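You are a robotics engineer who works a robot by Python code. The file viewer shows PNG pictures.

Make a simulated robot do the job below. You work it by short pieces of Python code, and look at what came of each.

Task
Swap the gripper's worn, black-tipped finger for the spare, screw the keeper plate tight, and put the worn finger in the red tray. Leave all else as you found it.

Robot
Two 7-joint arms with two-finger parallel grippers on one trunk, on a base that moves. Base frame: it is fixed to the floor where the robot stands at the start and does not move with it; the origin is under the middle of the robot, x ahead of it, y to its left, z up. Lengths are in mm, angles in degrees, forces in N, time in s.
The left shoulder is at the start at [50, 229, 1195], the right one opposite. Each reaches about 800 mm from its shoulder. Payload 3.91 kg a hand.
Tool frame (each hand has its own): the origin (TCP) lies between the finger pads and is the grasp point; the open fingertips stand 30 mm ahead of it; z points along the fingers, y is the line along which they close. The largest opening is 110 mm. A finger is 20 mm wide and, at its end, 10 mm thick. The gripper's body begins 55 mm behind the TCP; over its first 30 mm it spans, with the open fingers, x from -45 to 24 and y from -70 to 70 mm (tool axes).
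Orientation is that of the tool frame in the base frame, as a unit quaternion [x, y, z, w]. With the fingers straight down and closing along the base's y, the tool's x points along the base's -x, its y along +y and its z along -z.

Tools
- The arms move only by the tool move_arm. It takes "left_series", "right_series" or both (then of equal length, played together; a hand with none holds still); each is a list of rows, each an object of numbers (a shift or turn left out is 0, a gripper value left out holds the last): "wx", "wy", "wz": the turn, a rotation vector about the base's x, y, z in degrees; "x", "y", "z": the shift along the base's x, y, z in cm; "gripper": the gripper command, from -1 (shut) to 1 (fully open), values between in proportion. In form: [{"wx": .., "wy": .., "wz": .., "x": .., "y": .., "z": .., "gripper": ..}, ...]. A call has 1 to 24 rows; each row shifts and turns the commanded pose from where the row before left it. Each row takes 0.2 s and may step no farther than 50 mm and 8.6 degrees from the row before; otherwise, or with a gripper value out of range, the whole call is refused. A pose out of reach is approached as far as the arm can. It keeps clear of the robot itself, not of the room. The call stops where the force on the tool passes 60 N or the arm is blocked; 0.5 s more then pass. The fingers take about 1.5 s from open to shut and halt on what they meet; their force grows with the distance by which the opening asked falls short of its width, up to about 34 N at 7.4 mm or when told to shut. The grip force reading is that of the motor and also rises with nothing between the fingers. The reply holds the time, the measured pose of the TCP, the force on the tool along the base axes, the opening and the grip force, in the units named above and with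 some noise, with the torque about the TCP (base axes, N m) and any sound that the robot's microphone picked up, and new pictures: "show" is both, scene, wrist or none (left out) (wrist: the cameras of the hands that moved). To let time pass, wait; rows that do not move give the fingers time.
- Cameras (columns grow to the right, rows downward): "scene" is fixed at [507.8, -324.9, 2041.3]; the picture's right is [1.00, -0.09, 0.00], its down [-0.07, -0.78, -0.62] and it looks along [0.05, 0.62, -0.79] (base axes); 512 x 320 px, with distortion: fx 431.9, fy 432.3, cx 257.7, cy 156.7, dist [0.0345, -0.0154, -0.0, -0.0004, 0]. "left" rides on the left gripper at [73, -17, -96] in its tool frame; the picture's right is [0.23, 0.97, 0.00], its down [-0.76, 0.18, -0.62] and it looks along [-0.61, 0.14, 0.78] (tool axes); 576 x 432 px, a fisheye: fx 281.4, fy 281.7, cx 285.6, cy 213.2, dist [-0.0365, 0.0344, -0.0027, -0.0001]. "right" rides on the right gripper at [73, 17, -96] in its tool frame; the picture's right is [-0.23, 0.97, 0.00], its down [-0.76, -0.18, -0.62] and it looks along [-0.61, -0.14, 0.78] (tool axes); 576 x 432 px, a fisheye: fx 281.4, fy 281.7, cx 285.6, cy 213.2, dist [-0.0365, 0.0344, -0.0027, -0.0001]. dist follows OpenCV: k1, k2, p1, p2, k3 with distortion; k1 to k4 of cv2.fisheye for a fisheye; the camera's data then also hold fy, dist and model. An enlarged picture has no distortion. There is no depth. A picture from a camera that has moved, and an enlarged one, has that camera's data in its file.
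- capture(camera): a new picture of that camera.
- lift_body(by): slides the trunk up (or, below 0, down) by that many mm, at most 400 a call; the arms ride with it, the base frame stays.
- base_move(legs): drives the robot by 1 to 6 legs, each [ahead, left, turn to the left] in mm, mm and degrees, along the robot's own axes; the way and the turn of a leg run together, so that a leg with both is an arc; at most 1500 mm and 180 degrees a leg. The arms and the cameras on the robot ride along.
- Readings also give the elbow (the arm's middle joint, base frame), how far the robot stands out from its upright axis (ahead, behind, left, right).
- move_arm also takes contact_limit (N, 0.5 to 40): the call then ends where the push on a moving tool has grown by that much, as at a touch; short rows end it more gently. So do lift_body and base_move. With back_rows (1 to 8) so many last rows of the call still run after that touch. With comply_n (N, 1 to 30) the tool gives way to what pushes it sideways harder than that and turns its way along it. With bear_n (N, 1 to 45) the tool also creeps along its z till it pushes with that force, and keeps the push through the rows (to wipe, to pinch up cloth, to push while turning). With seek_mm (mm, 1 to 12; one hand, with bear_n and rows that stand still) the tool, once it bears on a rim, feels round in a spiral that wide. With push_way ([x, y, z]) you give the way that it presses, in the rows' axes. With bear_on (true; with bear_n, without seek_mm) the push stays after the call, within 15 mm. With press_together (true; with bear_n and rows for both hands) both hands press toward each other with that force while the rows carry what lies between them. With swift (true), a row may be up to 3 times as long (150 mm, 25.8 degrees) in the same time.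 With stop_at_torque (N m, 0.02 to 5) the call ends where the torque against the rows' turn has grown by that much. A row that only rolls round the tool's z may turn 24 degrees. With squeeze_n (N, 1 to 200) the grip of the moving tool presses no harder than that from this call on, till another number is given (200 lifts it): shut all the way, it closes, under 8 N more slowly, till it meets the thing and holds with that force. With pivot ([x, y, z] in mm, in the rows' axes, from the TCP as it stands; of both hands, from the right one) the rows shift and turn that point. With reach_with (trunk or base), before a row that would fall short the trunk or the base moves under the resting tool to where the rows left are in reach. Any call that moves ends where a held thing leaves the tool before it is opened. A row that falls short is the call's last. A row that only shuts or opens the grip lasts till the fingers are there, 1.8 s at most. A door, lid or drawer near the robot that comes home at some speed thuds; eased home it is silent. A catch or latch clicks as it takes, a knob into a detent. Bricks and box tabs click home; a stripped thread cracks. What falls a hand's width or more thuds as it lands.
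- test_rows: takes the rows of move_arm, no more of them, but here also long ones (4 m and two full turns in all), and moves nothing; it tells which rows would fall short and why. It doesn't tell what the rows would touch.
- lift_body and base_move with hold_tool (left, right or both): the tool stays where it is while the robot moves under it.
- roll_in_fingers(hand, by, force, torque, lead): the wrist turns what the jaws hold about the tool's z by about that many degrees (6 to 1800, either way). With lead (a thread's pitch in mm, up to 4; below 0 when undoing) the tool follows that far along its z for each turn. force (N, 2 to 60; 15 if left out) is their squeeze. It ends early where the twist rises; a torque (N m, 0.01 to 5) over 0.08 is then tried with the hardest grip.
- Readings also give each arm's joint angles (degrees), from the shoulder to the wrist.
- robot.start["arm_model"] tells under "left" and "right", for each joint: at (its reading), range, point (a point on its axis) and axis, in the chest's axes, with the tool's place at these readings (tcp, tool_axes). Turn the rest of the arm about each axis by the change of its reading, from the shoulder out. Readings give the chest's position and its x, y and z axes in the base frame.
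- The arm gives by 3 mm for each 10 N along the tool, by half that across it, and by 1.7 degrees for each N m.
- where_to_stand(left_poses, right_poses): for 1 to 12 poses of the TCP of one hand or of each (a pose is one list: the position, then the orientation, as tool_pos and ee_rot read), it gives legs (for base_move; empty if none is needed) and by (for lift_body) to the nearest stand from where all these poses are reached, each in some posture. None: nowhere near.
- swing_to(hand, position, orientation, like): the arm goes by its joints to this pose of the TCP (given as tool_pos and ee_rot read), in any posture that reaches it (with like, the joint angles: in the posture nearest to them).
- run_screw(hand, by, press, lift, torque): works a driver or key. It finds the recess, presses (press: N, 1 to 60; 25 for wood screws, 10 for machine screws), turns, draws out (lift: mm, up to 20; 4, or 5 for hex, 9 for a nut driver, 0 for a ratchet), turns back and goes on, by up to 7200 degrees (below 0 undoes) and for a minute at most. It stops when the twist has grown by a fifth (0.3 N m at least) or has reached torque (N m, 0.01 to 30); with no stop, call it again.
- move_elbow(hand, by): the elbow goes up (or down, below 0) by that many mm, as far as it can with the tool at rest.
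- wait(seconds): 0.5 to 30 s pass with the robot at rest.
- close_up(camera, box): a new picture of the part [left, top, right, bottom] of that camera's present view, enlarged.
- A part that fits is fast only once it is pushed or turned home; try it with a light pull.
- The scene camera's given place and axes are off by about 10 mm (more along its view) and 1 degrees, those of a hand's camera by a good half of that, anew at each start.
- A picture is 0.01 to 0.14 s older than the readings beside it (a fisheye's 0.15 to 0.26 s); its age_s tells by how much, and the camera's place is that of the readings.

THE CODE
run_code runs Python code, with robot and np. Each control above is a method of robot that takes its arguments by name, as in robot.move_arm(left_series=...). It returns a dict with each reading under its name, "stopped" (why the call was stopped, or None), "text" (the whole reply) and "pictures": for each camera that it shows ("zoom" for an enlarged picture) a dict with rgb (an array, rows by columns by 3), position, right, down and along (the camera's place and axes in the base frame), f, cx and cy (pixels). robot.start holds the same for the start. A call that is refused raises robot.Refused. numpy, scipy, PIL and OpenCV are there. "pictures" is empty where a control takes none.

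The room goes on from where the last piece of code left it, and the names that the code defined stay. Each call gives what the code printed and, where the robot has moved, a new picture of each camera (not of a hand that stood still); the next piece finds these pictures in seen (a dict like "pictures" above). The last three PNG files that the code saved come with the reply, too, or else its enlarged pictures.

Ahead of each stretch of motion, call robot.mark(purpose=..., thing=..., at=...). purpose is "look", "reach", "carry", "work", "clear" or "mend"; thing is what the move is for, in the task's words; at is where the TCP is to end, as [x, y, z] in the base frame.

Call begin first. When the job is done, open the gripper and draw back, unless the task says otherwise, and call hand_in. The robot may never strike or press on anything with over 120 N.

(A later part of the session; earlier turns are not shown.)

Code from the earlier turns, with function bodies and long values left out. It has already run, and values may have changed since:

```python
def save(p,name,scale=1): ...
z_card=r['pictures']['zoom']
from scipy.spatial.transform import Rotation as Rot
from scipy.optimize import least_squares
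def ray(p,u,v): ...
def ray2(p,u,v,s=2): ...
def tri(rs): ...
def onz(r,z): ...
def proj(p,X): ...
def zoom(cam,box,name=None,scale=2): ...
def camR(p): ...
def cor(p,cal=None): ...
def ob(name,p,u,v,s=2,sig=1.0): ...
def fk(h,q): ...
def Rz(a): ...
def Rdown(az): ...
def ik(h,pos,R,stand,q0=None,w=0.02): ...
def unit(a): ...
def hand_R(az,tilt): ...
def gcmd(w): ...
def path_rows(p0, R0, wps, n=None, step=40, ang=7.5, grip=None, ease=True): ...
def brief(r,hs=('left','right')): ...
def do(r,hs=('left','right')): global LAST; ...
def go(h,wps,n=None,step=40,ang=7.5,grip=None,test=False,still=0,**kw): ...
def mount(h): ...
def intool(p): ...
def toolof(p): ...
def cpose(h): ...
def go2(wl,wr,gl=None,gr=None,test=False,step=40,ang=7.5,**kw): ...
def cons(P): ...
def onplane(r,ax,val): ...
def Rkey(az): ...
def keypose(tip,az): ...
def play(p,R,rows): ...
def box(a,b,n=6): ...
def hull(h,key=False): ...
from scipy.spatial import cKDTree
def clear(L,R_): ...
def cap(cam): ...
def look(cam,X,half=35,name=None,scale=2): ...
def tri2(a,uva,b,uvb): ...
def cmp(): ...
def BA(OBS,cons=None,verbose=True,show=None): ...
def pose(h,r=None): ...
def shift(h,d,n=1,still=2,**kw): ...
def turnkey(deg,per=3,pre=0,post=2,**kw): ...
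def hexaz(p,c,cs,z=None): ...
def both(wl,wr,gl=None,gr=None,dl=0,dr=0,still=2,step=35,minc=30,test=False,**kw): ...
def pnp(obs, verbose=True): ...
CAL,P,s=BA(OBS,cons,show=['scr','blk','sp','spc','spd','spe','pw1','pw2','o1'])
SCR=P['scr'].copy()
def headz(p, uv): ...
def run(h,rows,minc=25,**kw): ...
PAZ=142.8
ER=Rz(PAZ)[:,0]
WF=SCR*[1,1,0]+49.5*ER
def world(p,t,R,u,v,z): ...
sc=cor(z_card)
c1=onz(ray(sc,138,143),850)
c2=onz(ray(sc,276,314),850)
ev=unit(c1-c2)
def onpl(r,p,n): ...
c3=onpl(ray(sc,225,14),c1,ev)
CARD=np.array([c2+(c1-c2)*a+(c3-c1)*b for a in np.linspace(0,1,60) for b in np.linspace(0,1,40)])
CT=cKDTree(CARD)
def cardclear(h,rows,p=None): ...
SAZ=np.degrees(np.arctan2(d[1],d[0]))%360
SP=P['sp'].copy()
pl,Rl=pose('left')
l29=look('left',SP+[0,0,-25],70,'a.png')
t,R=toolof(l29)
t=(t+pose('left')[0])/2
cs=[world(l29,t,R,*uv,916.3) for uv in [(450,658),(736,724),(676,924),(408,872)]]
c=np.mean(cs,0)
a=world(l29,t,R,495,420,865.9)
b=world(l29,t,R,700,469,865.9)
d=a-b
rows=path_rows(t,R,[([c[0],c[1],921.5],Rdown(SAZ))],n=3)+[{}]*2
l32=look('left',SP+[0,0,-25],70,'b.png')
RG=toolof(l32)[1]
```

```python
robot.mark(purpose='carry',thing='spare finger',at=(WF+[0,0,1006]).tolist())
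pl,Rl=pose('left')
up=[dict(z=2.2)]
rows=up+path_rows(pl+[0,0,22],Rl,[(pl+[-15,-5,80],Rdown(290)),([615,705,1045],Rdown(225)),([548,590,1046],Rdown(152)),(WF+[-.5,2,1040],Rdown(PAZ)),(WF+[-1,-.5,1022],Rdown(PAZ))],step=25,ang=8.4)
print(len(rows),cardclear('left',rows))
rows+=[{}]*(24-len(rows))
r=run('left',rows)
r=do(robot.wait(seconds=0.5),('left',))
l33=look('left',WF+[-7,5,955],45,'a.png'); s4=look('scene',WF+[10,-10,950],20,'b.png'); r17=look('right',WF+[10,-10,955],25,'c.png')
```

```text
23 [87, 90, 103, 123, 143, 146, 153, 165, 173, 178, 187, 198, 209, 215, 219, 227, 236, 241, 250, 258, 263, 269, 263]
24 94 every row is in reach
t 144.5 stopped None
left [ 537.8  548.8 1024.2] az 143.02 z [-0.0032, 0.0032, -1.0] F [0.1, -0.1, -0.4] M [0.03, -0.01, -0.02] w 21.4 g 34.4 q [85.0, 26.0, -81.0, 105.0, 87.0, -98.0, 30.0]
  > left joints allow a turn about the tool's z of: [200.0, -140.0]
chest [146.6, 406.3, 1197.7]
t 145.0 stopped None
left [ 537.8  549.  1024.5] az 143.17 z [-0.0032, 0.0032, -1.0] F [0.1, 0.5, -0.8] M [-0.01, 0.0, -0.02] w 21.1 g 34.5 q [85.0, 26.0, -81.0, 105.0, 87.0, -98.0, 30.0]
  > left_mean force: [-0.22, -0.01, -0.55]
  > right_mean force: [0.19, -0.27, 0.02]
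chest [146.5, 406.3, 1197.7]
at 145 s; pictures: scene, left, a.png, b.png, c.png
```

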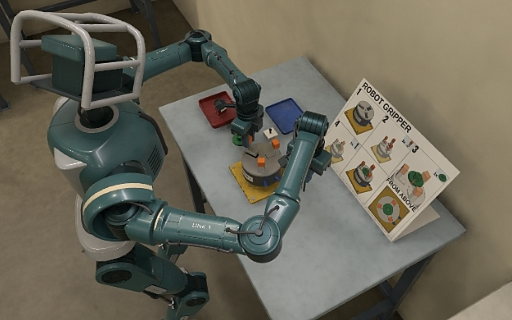

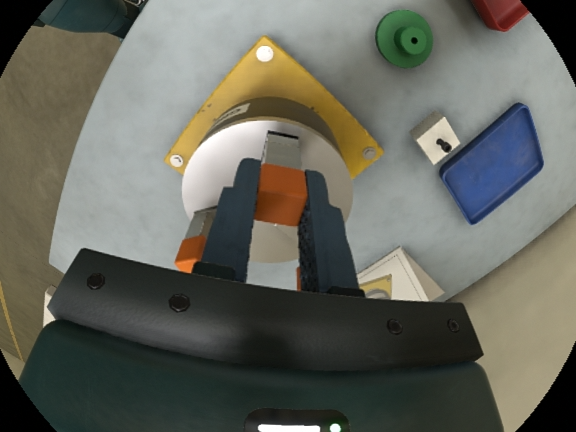

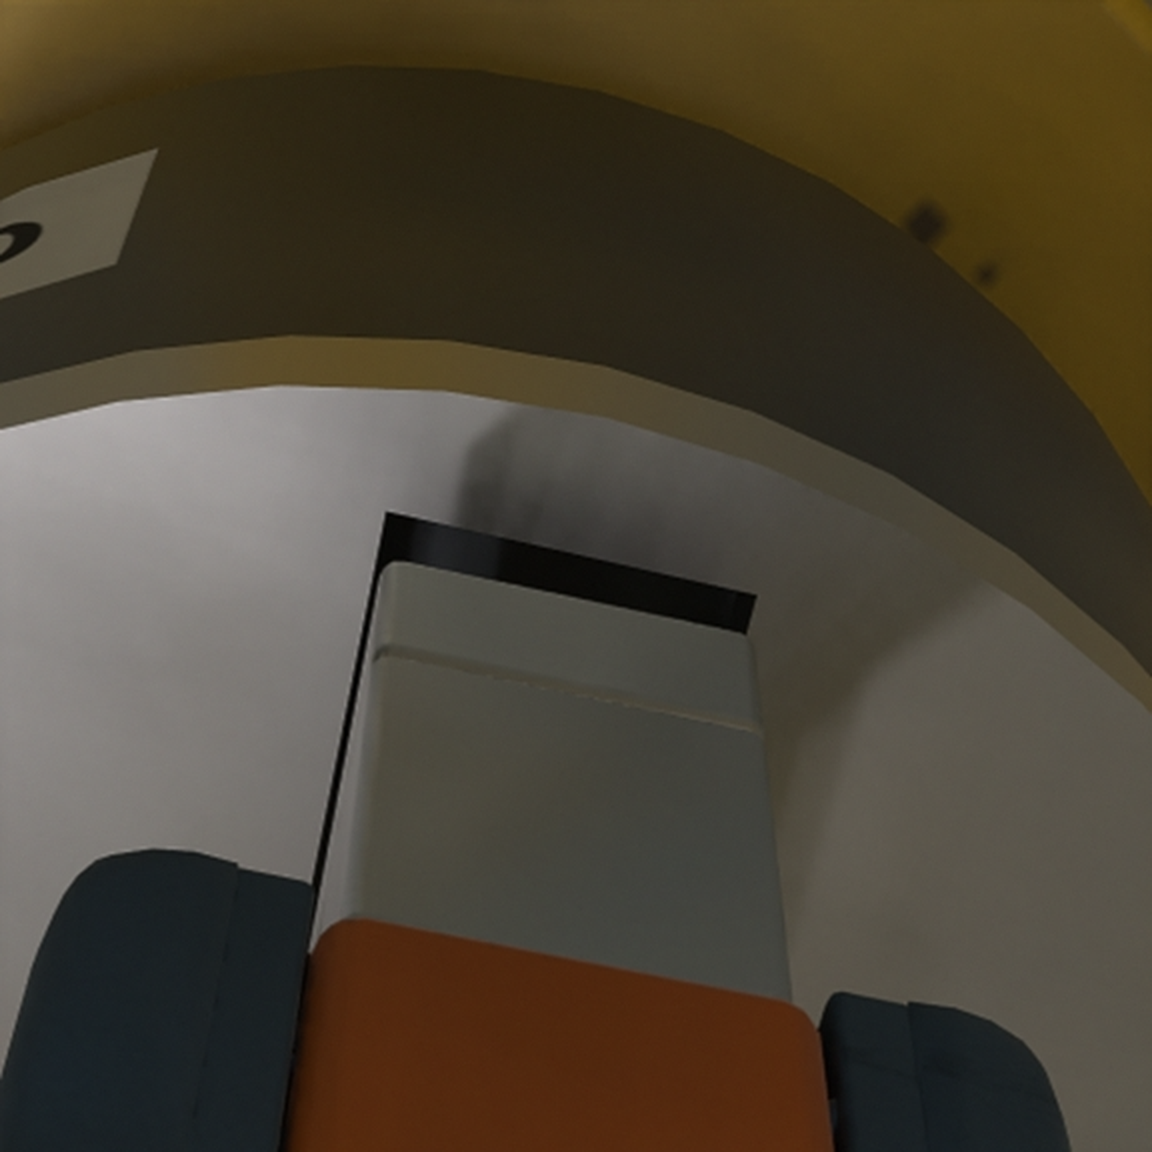

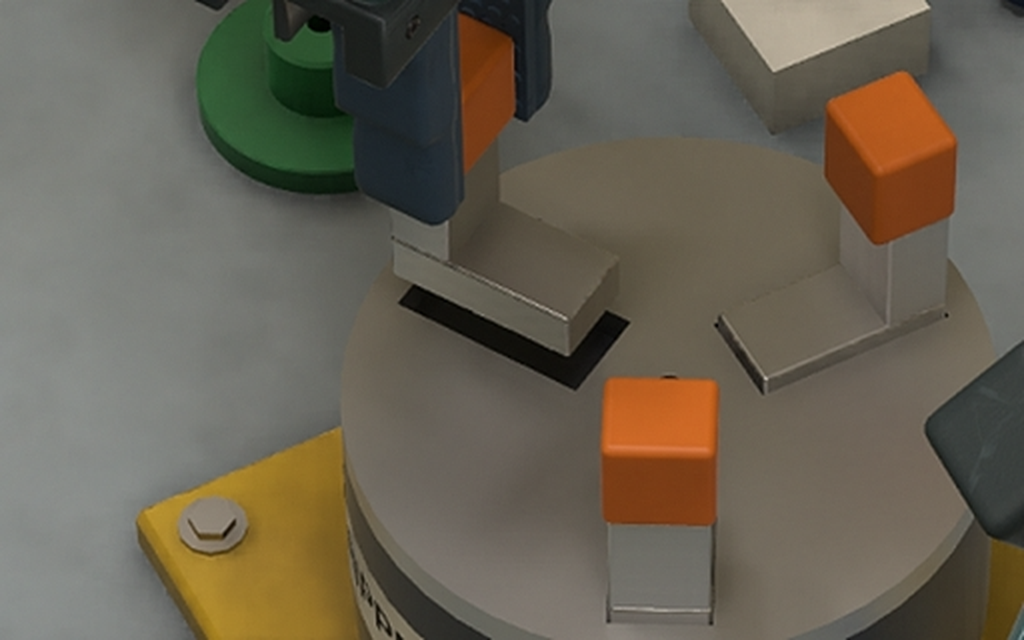

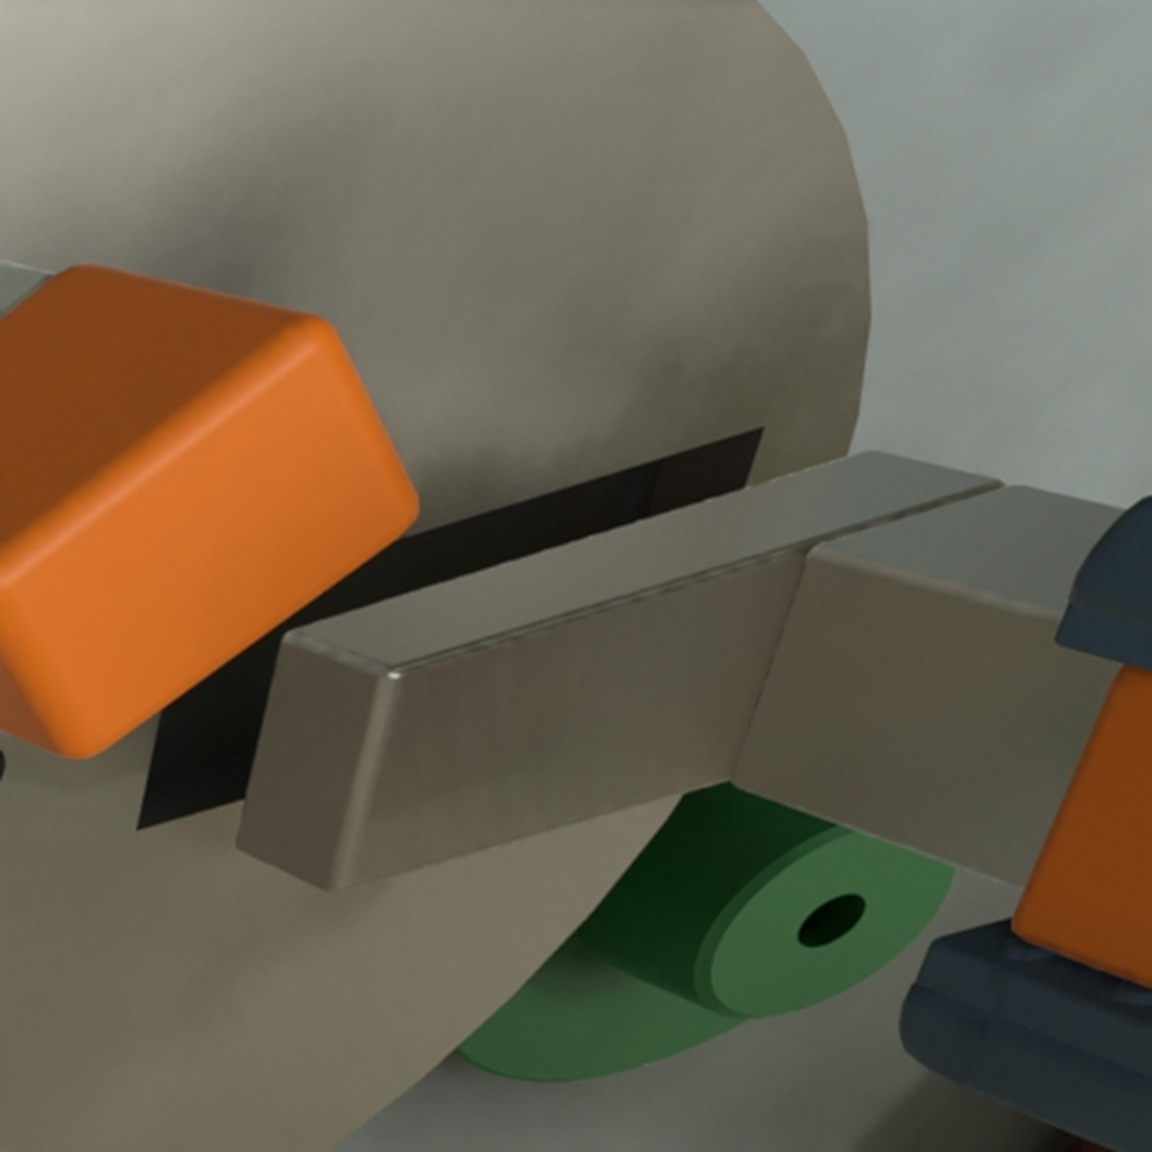

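```python
ET=unit(P['pw2']-P['pw1'])*[1,1,0]
def fitfoot(views):
    M=(P['pw1']+P['pw2'])/2; W=np.linalg.norm(P['pw2']-P['pw1'])
    def corners(Lp,c): return {'A':np.array([Lp/2-c,-(W/2-c)]),'B':np.array([Lp/2-c,W/2-c]),'C':np.array([-(Lp/2-c),W/2-c]),'D':np.array([-(Lp/2-c),-(W/2-c)])}
    def f(x):
        d=x[:3]; w=x[3:6]; Lp=x[6]; c=x[7]; C=M-ER*Lp/2; r=[w[0]/.5,w[1]/.5,(c-.35)/.2]
        Rw=Rot.from_rotvec(np.radians(w)).as_matrix()
        for i,(p,pk,ft) in enumerate(views):
            q=cor(p); q['position']=q['position']+x[8+3*i:11+3*i]; r+=list(x[8+3*i:11+3*i]/2)
            for k,uv in pk.items(): a=corners(Lp,0)[k]; r+=list((proj(q,C+a[0]*ER+a[1]*ET)[0]*2+.5-uv)/1.0)
            for k,uv in ft.items(): a=corners(Lp,c)[k]; r+=list((proj(q,C+d+Rw@(a[0]*ER+a[1]*ET))[0]*2+.5-uv)/1.5)
        return r
    x0=np.zeros(8+3*len(views)); x0[6]=42.5; s=least_squares(f,x0); print('cost',round(s.cost,1),'d',s.x[:3],'w',s.x[3:6],'L,c',s.x[6:8]); return s.x[:3],s.x[3:6]
d,w=fitfoot([(l33,dict(A=(386,512),B=(757,596)),dict(A=(385,558),B=(755,634))),(s4,dict(A=(398,304),D=(576,390),C=(631,322)),dict(A=(393,274),D=(569,358),C=(621,291))),(r17,dict(A=(765,426),C=(136,830)),dict(A=(872,448),D=(287,631),C=(237,847)))])
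pl,Rl=pose('left'); FP=Rl@[-13,0,67.5]
if np.hypot(*d[:2])<4 and 5<d[2]<13:
    mv=np.array([-d[0],-d[1],-(d[2]-2.2)])/20; w2=-w*np.array([.7,.7,1])/2
    r=do(robot.move_arm(left_series=[dict(x=mv[0],y=mv[1],z=mv[2],wx=w2[0],wy=w2[1],wz=w2[2])]*2+[{}]*2,pivot=FP.tolist()),('left',))
    l34=look('left',WF+[-7,5,955],45,'a.png'); s5=look('scene',WF+[10,-10,950],20,'b.png'); r18=look('right',WF+[10,-10,955],25,'c.png')
```

```text
cost 9.2 d [-1.36  0.91  8.58] w [-0.39 -0.24  0.6 ] L,c [42.54  0.55]
t 145.9 stopped None
left [ 538.4  547.6 1017.5] az 142.55 z [-0.0044, 0.012, -0.9999] F [0.5, 0.2, -0.5] M [0.0, -0.01, 0.01] w 21.1 g 34.1 q [84.0, 25.0, -82.0, 105.0, 86.0, -97.0, 29.0]
  > left_mean force: [-0.01, -0.06, -0.86]
  > right_mean force: [0.05, 0.16, 0.13]
  > left joints allow a turn about the tool's z of: [200.0, -140.0]
chest [146.5, 406.3, 1197.7]
at 146 s; pictures: scene, left, a.png, b.png, c.png
```

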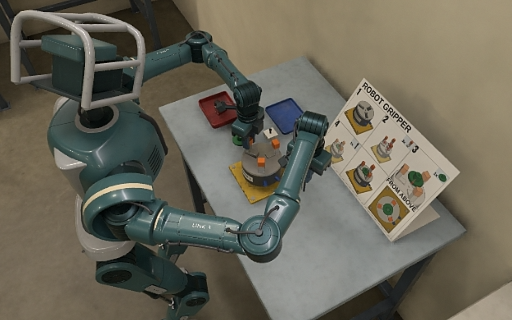

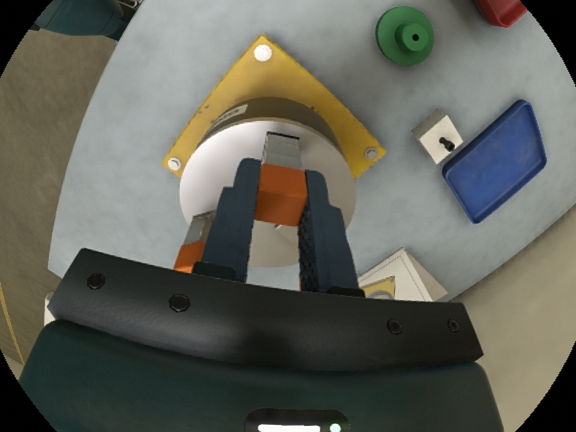

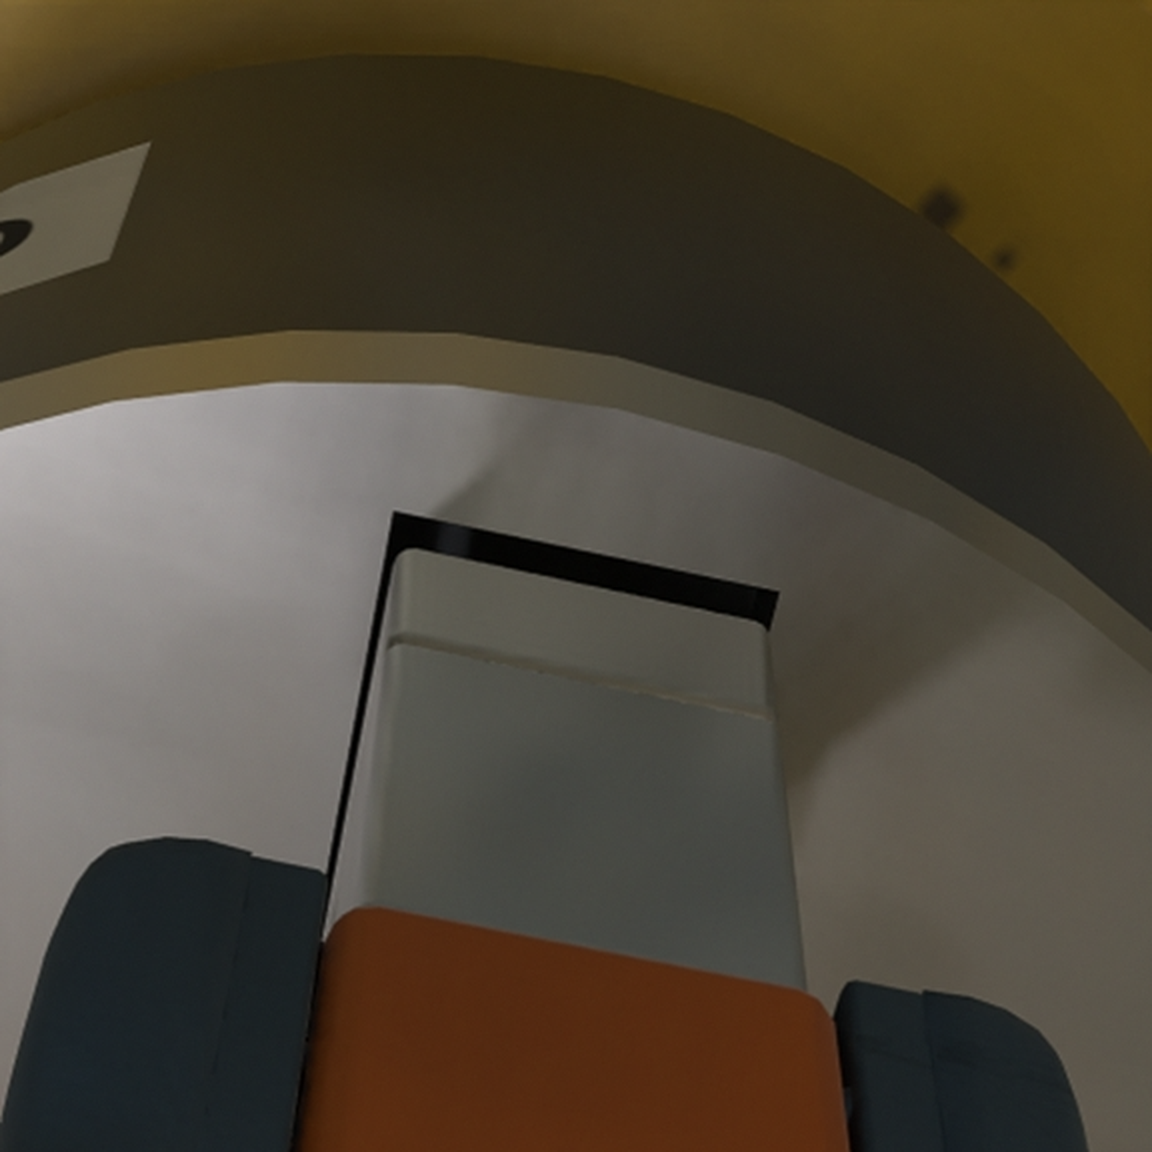

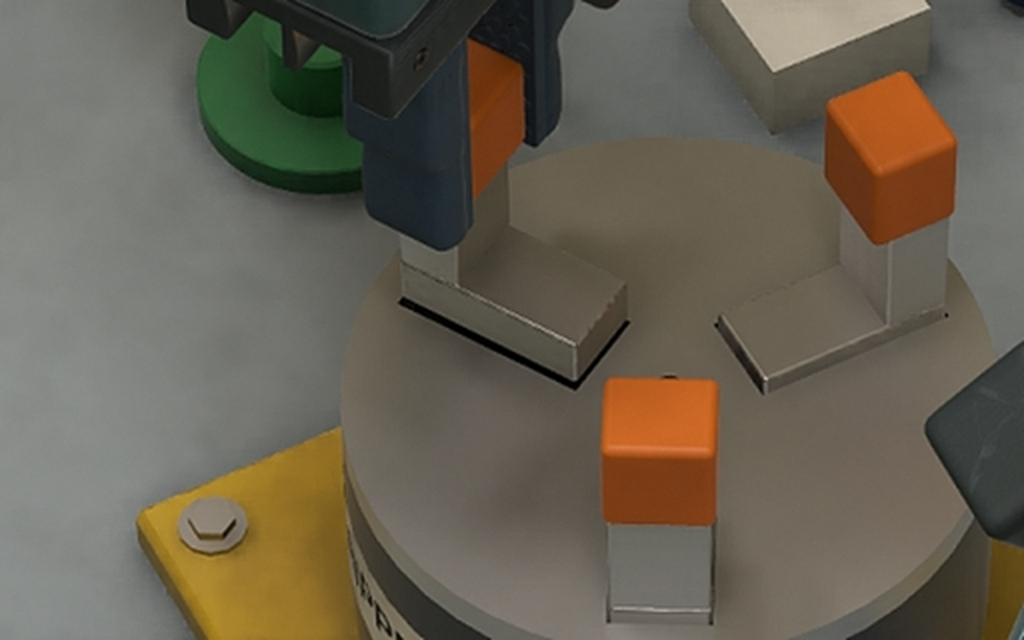

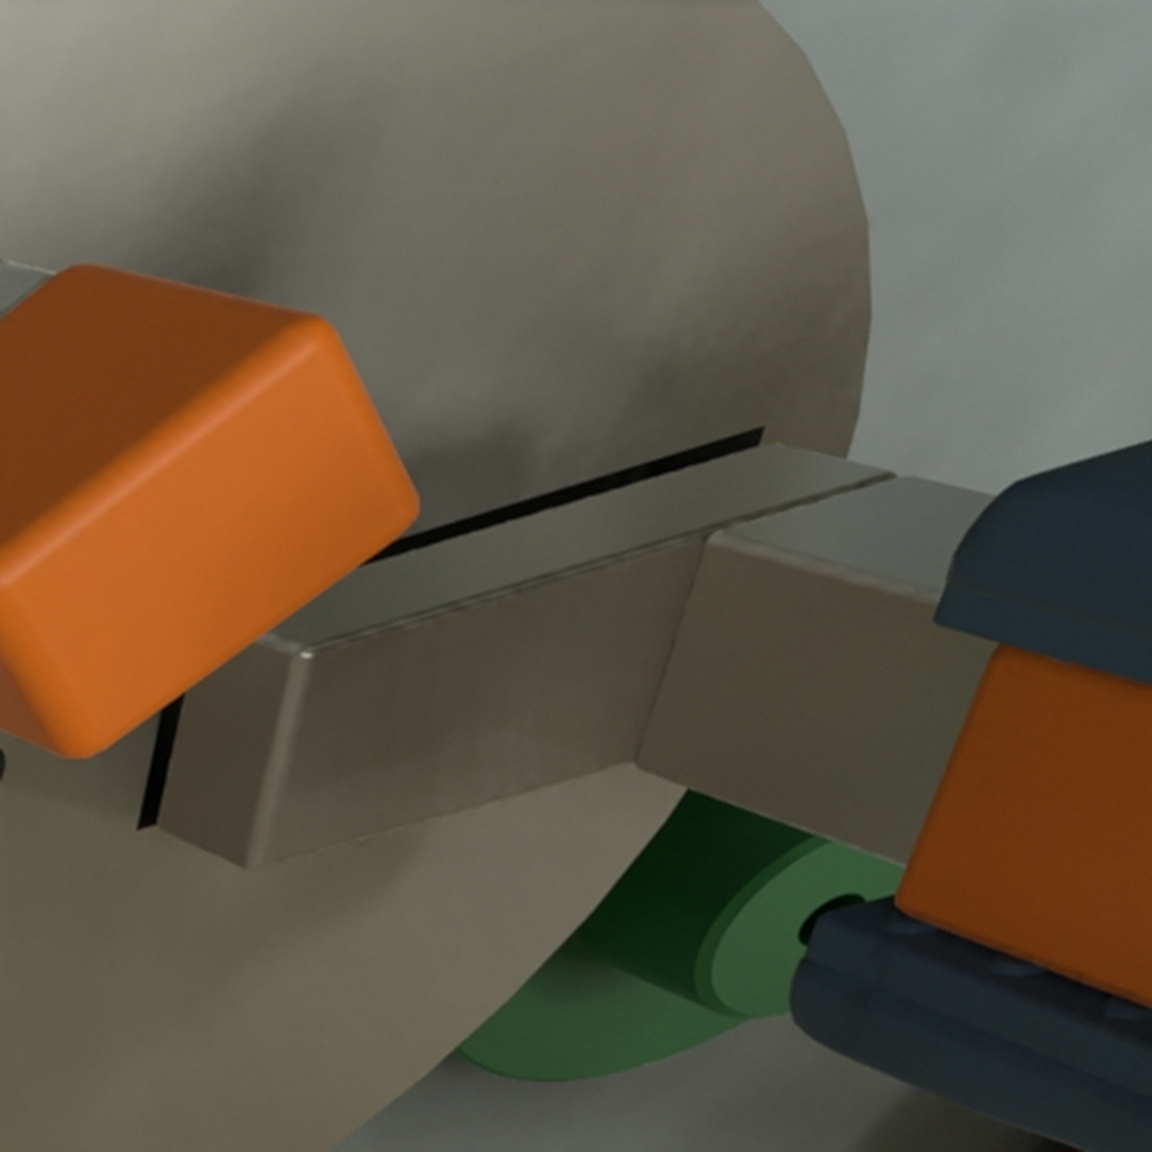

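```python
d,w=fitfoot([(l34,dict(A=(394,511),B=(779,592)),dict(A=(399,545),B=(769,622))),(s5,dict(A=(398,304),D=(576,390),C=(631,322)),dict(A=(402,296),D=(577,380),C=(628,316))),(r18,dict(A=(765,426),C=(136,830)),dict(A=(774,441),C=(156,826)))])
assert np.hypot(*d[:2])<1.5
rows=[dict(x=-d[0]/10,y=-d[1]/10,z=-0.04)]+[dict(z=-0.08)]*3+[dict(z=-0.11)]*12
r=do(robot.move_arm(left_series=rows,contact_limit=7),('left',))
l34=look('left',WF+[-7,5,955],45,'a.png'); s5=look('scene',WF+[10,-10,950],20,'b.png'); r18=look('right',WF+[10,-10,955],25,'c.png')
```

```text
cost 9.9 d [ 0.22 -0.25  2.14] w [-0.22  0.12 -0.17] L,c [42.57  0.52]
t 149.3 stopped stopped in row 14 (left hand): the force on the tool changed by as much as was asked; the commanded pose now lies on the row's line, as far along as the tool got
left [ 537.7  547.5 1006.7] az 142.55 z [-0.0044, 0.012, -0.9999] F [0.0, -0.2, 0.9] M [0.01, 0.01, -0.02] w 21.1 g 33.9 q [84.0, 25.0, -82.0, 105.0, 85.0, -97.0, 29.0]
  > left joints allow a turn about the tool's z of: [200.0, -140.0]
chest [146.4, 406.3, 1197.7]
at 149 s; pictures: scene, left, a.png, b.png, c.png
```

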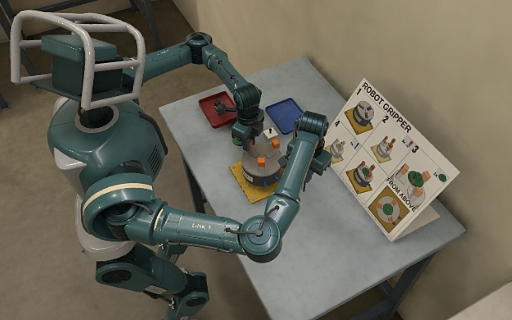

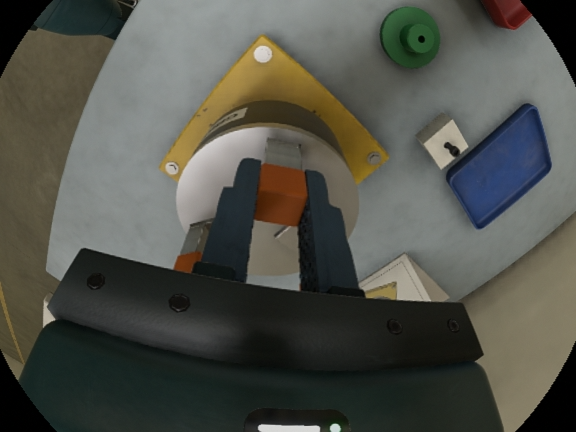

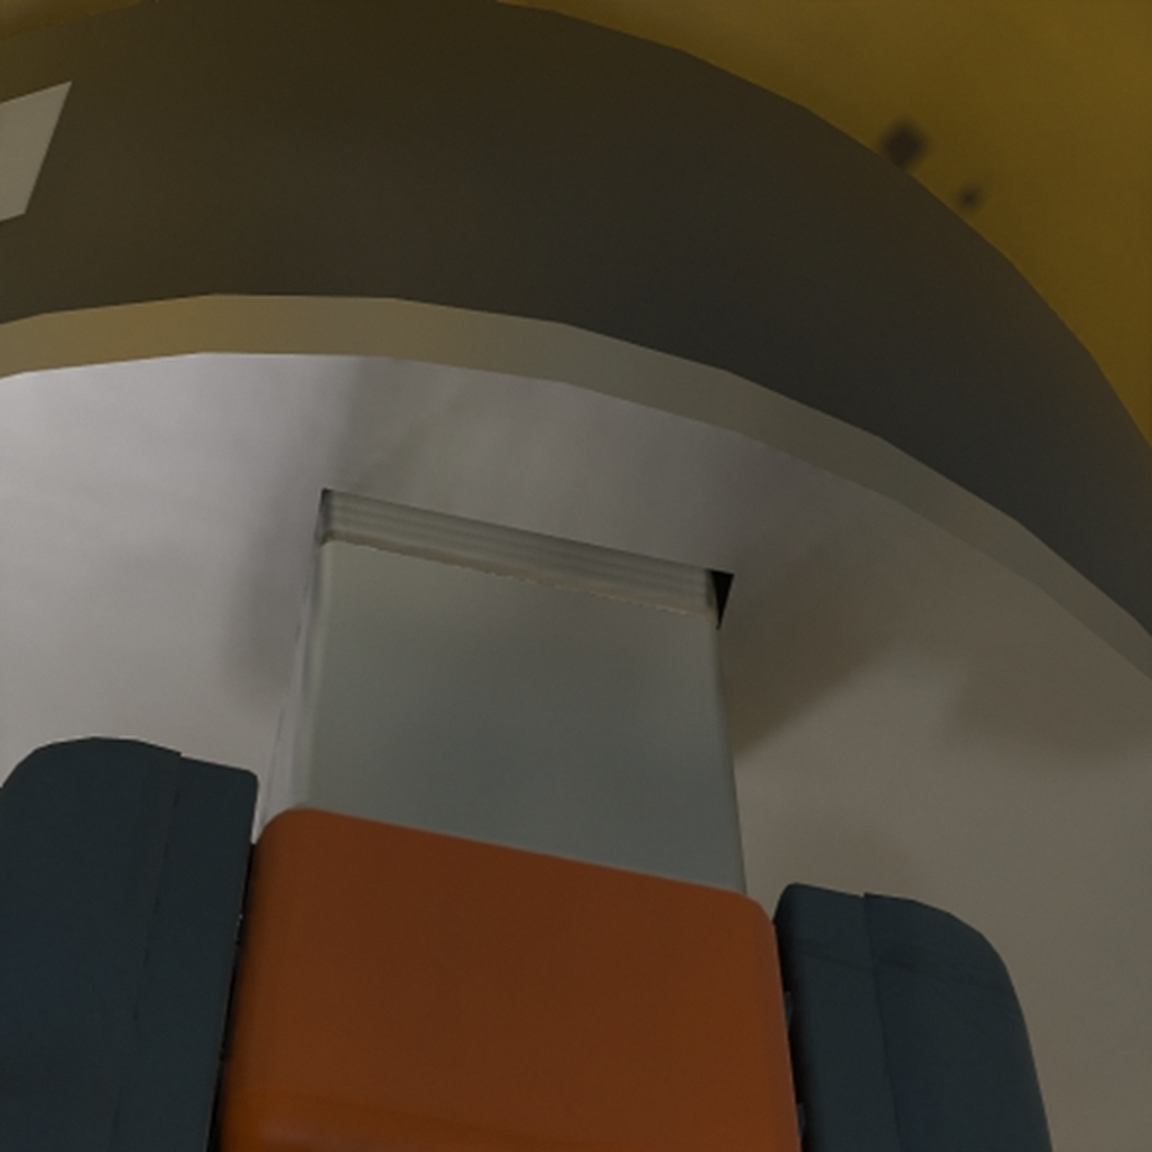

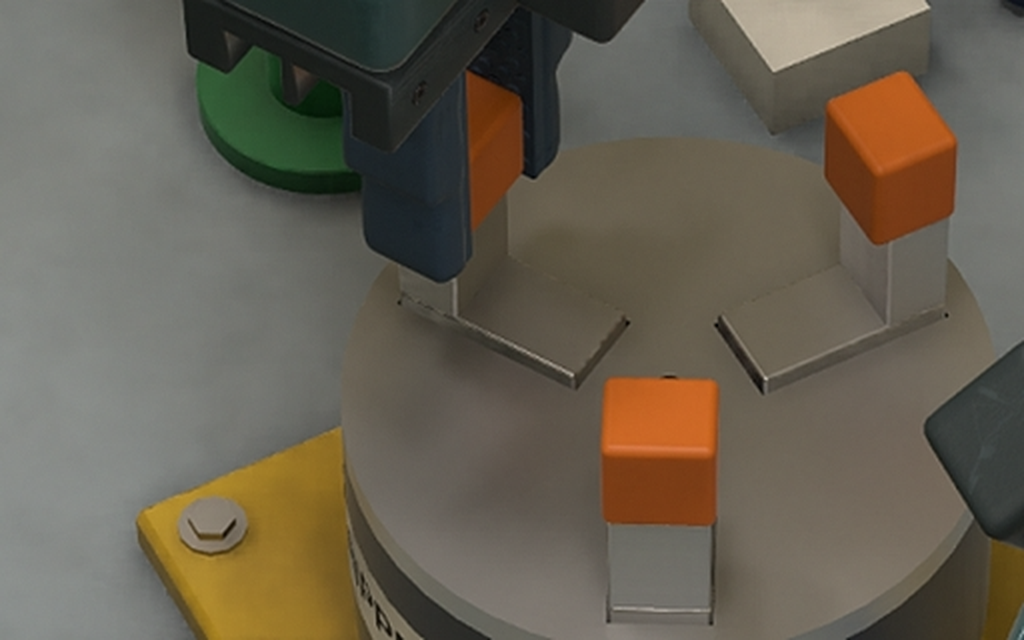

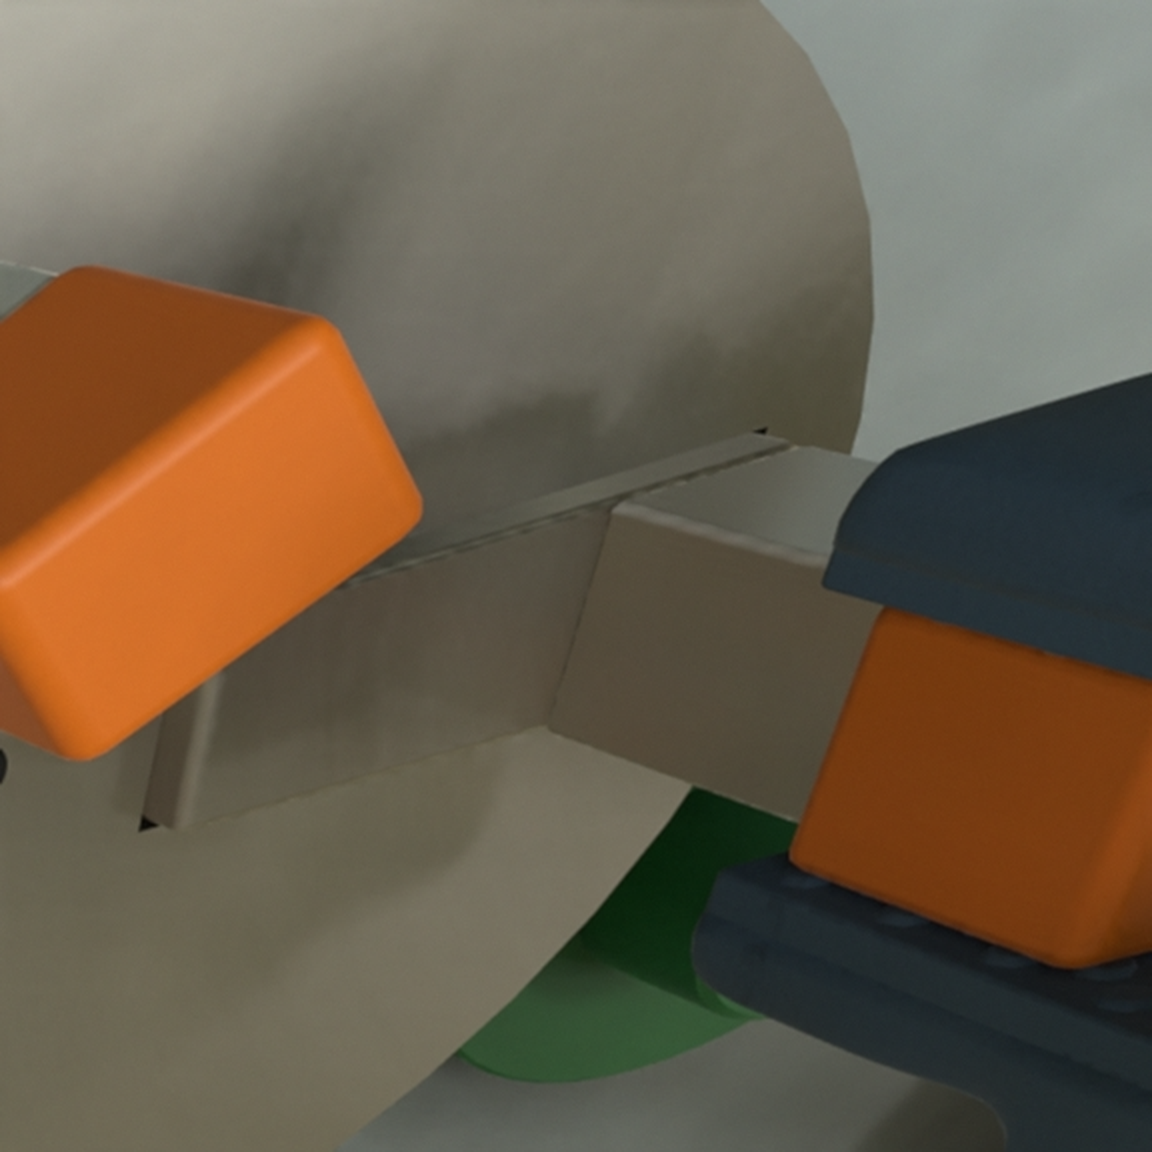

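```python
robot.mark(purpose='clear',thing='spare finger',at=(WF+[0,0,1050]).tolist())
r=do(robot.move_arm(left_series=[dict(gripper=gcmd(37))]),('left',))
PL=np.array([514.9,685.8,875.])
robot.mark(purpose='reach',thing='keeper plate',at=[514.9,685.8,891])
pl,Rl=pose('left')
rows=[dict(z=2.0),dict(z=2.2)]+path_rows(pl+[0,0,42],Rl,[([534,580,1056],Rdown(143)),([520,660,1030],Rdown(143)),([514.5,683,970],Rdown(143)),([514.3,684.6,916],Rdown(143))],step=32)+[{}]*2
r=run('left',rows)
l35=look('left',PL,80,'a.png'); s6=look('scene',SCR+[0,0,-30],22,'b.png'); r19=look('right',SCR+[-15,10,-30],40,'c.png')
```

```text
t 149.8 stopped None
left [ 537.7  547.4 1006.6] az 142.55 z [-0.0044, 0.012, -0.9999] F [-0.2, 0.5, -0.3] M [-0.01, -0.03, 0.0] w 37.1 g 0.0 q [84.0, 25.0, -82.0, 105.0, 85.0, -97.0, 29.0]
  > left_mean force: [-0.19, 0.13, 0.37]
  > right_mean force: [-0.12, -0.03, -0.04]
  > left joints allow a turn about the tool's z of: [200.0, -140.0]
chest [146.5, 406.3, 1197.7]
12 91 every row is in reach
t 152.3 stopped None
left [515.3 683.3 915.5] az 142.80 z [-0.0038, 0.0013, -1.0] F [0.2, -0.5, -0.3] M [0.0, 0.0, 0.01] w 37.1 g 0.0 q [72.0, 48.0, -85.0, 110.0, 76.0, -86.0, 12.0]
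  > left_mean force: [0.29, 0.12, -1.42]
  > right_mean force: [0.08, -0.02, -0.13]
  > left joints allow a turn about the tool's z of: [180.0, -160.0]
chest [146.4, 406.2, 1197.8]
at 152 s; pictures: scene, left, a.png, b.png, c.png
```

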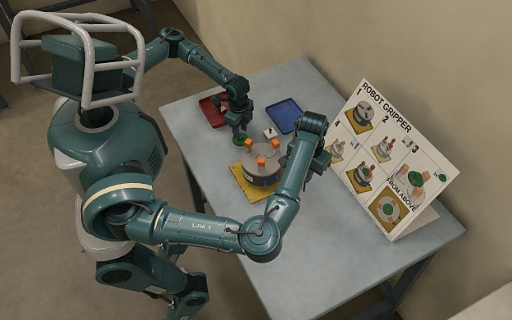

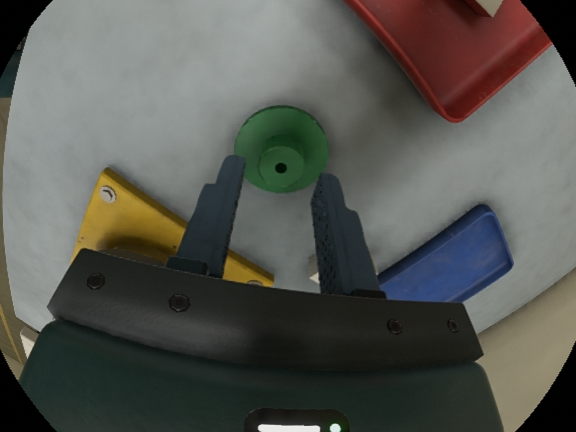

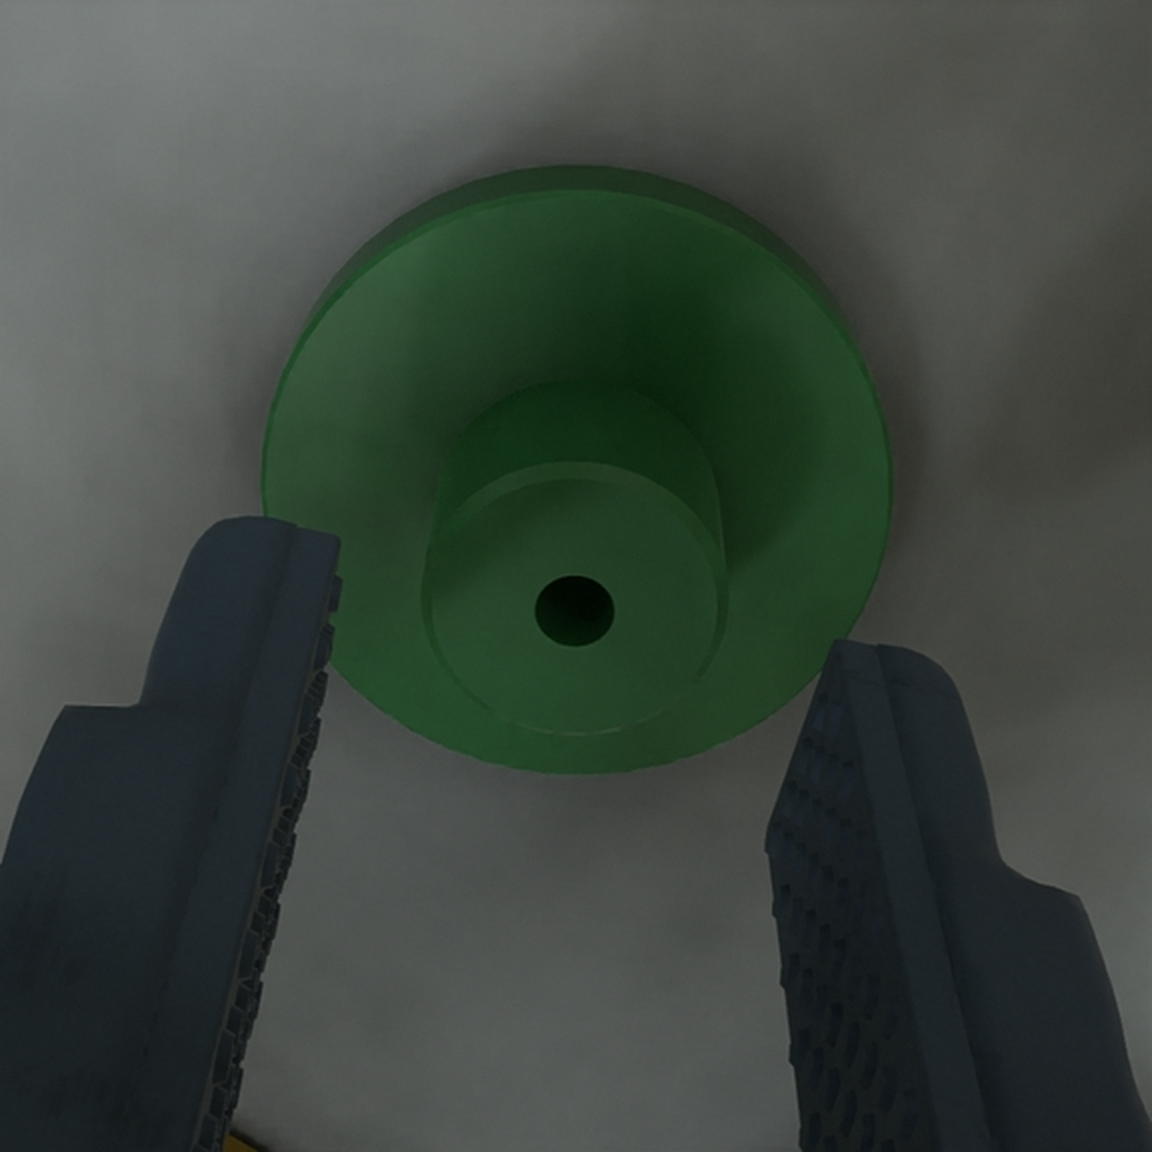

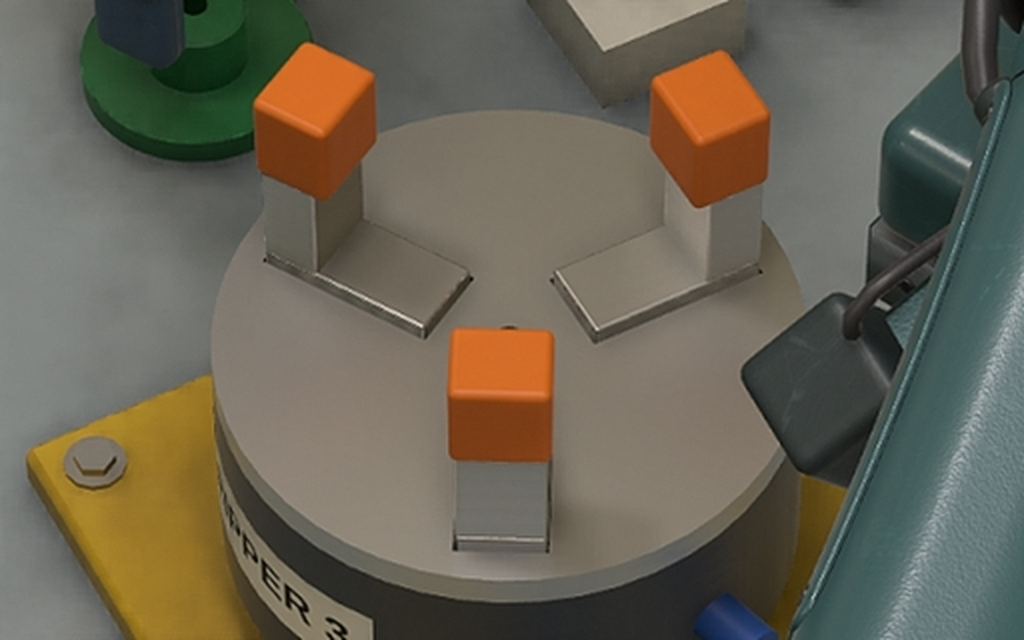

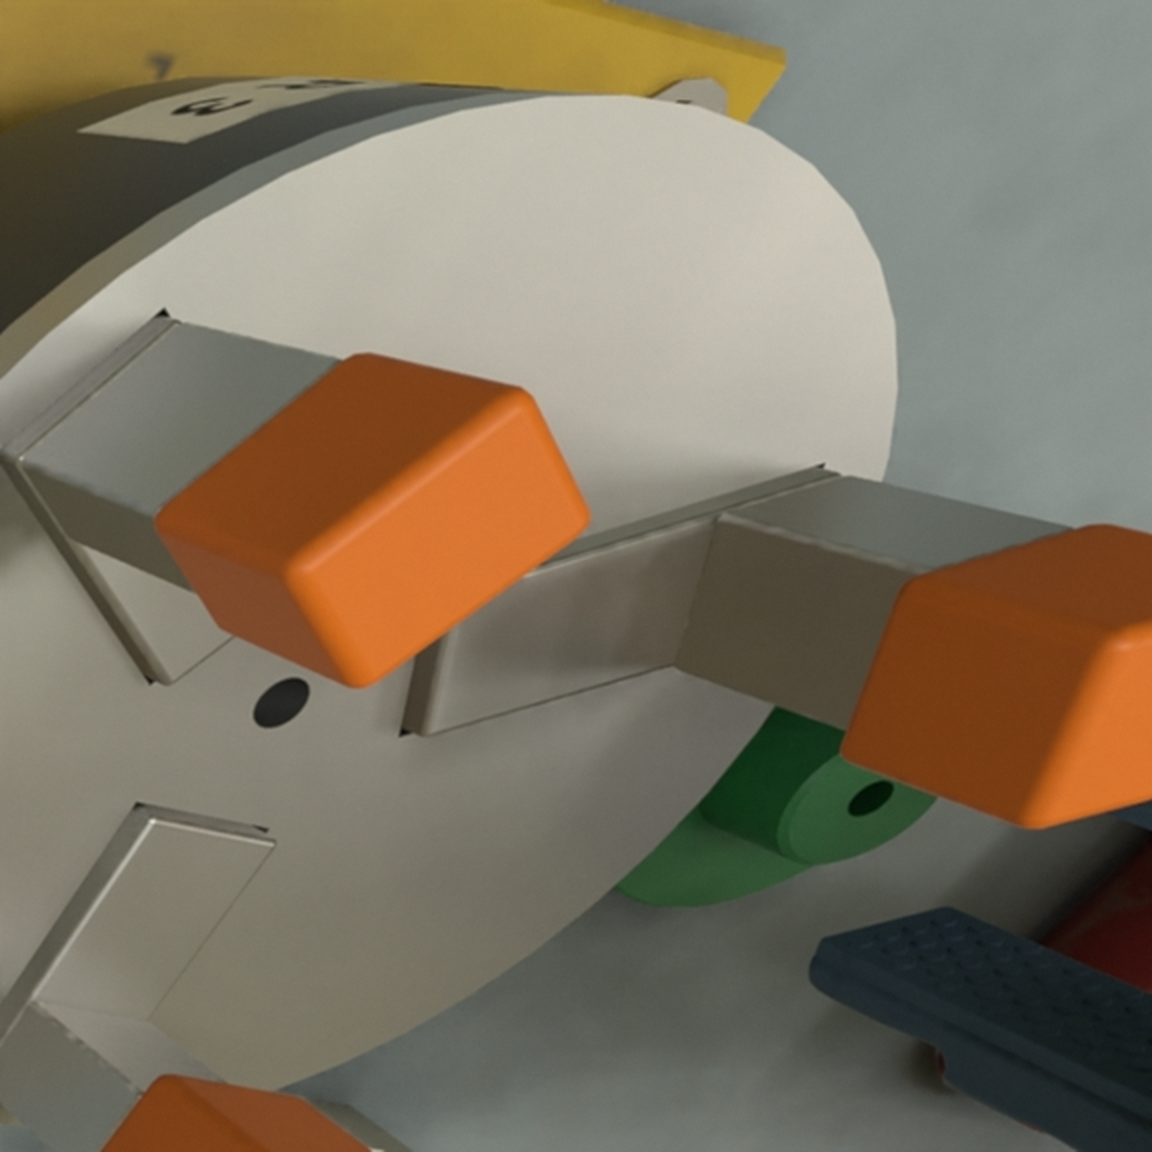

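```python
t,R=toolof(l35); t=(t+pose('left')[0])/2
H=world(l35,t,R,574,611,875.3); print(H-t)
rows=path_rows(t,R,[([H[0],H[1],891.5],Rdown(143))],n=2)+[{}]
r=do(robot.move_arm(left_series=rows),('left',))
r=do(robot.move_arm(left_series=[dict(gripper=-1)]),('left',))
assert 24<r['left_gripper_width']<27
robot.mark(purpose='carry',thing='keeper plate',at=[577.5,519.5,993.5])
pl,Rl=pose('left')
rows=[dict(z=1.5)]+path_rows(pl+[0,0,15],Rl,[([517,683,985],Rl),([540,655,1056],Rl),([572,560,1072],Rl),([577,521,1066],Rl)],step=32)
p1,R1=play(pl,Rl,rows)[-1]
rows+=path_rows(p1,R1,[([577,519,1056],Rl)],n=1)+[dict(z=-2.0),dict(z=-2.2),dict(z=-1.5),{},{}]
r=run('left',rows)
l36=zoom('left',[150,0,400,230],'a.png'); l37=look('left',SCR,60,'b.png')
```

```text
[ -1.34   1.12 -40.69]
t 153.2 stopped None
left [515.6 685.3 891.9] az 142.80 z [-0.0019, 0.0006, -1.0] F [0.3, -0.5, 0.3] M [-0.01, 0.03, 0.01] w 37.1 g 0.2 q [69.0, 48.0, -86.0, 109.0, 73.0, -84.0, 12.0]
  > left joints allow a turn about the tool's z of: [180.0, -160.0]
chest [146.5, 406.2, 1197.8]
t 154.0 stopped None
left [515.1 685.5 892. ] az 142.91 z [0.0063, -0.0, -1.0] F [0.3, 0.9, 0.8] M [0.01, 0.0, -0.04] w 25.0 g 34.1 q [69.0, 48.0, -86.0, 109.0, 73.0, -83.0, 12.0]
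  > left_mean force: [-0.06, 0.27, 0.01]
  > right_mean force: [-0.1, -0.06, -0.18]
  > left joints allow a turn about the tool's z of: [180.0, -160.0]
chest [146.4, 406.3, 1197.8]
17 44 every row is in reach
t 157.6 stopped None
left [ 576.4  520.3 1000.6] az 142.91 z [0.0032, -0.0032, -1.0] F [-0.5, -0.2, -0.2] M [0.01, 0.0, 0.03] w 25.0 g 34.1 q [83.0, 18.0, -83.0, 94.0, 84.0, -95.0, 26.0]
  > left_mean force: [0.41, 0.05, -0.78]
  > right_mean force: [0.05, 0.15, -0.35]
  > left joints allow a turn about the tool's z of: [190.0, -150.0]
chest [146.2, 405.9, 1198.1]
at 158 s; pictures: scene, left, a.png, b.png
```

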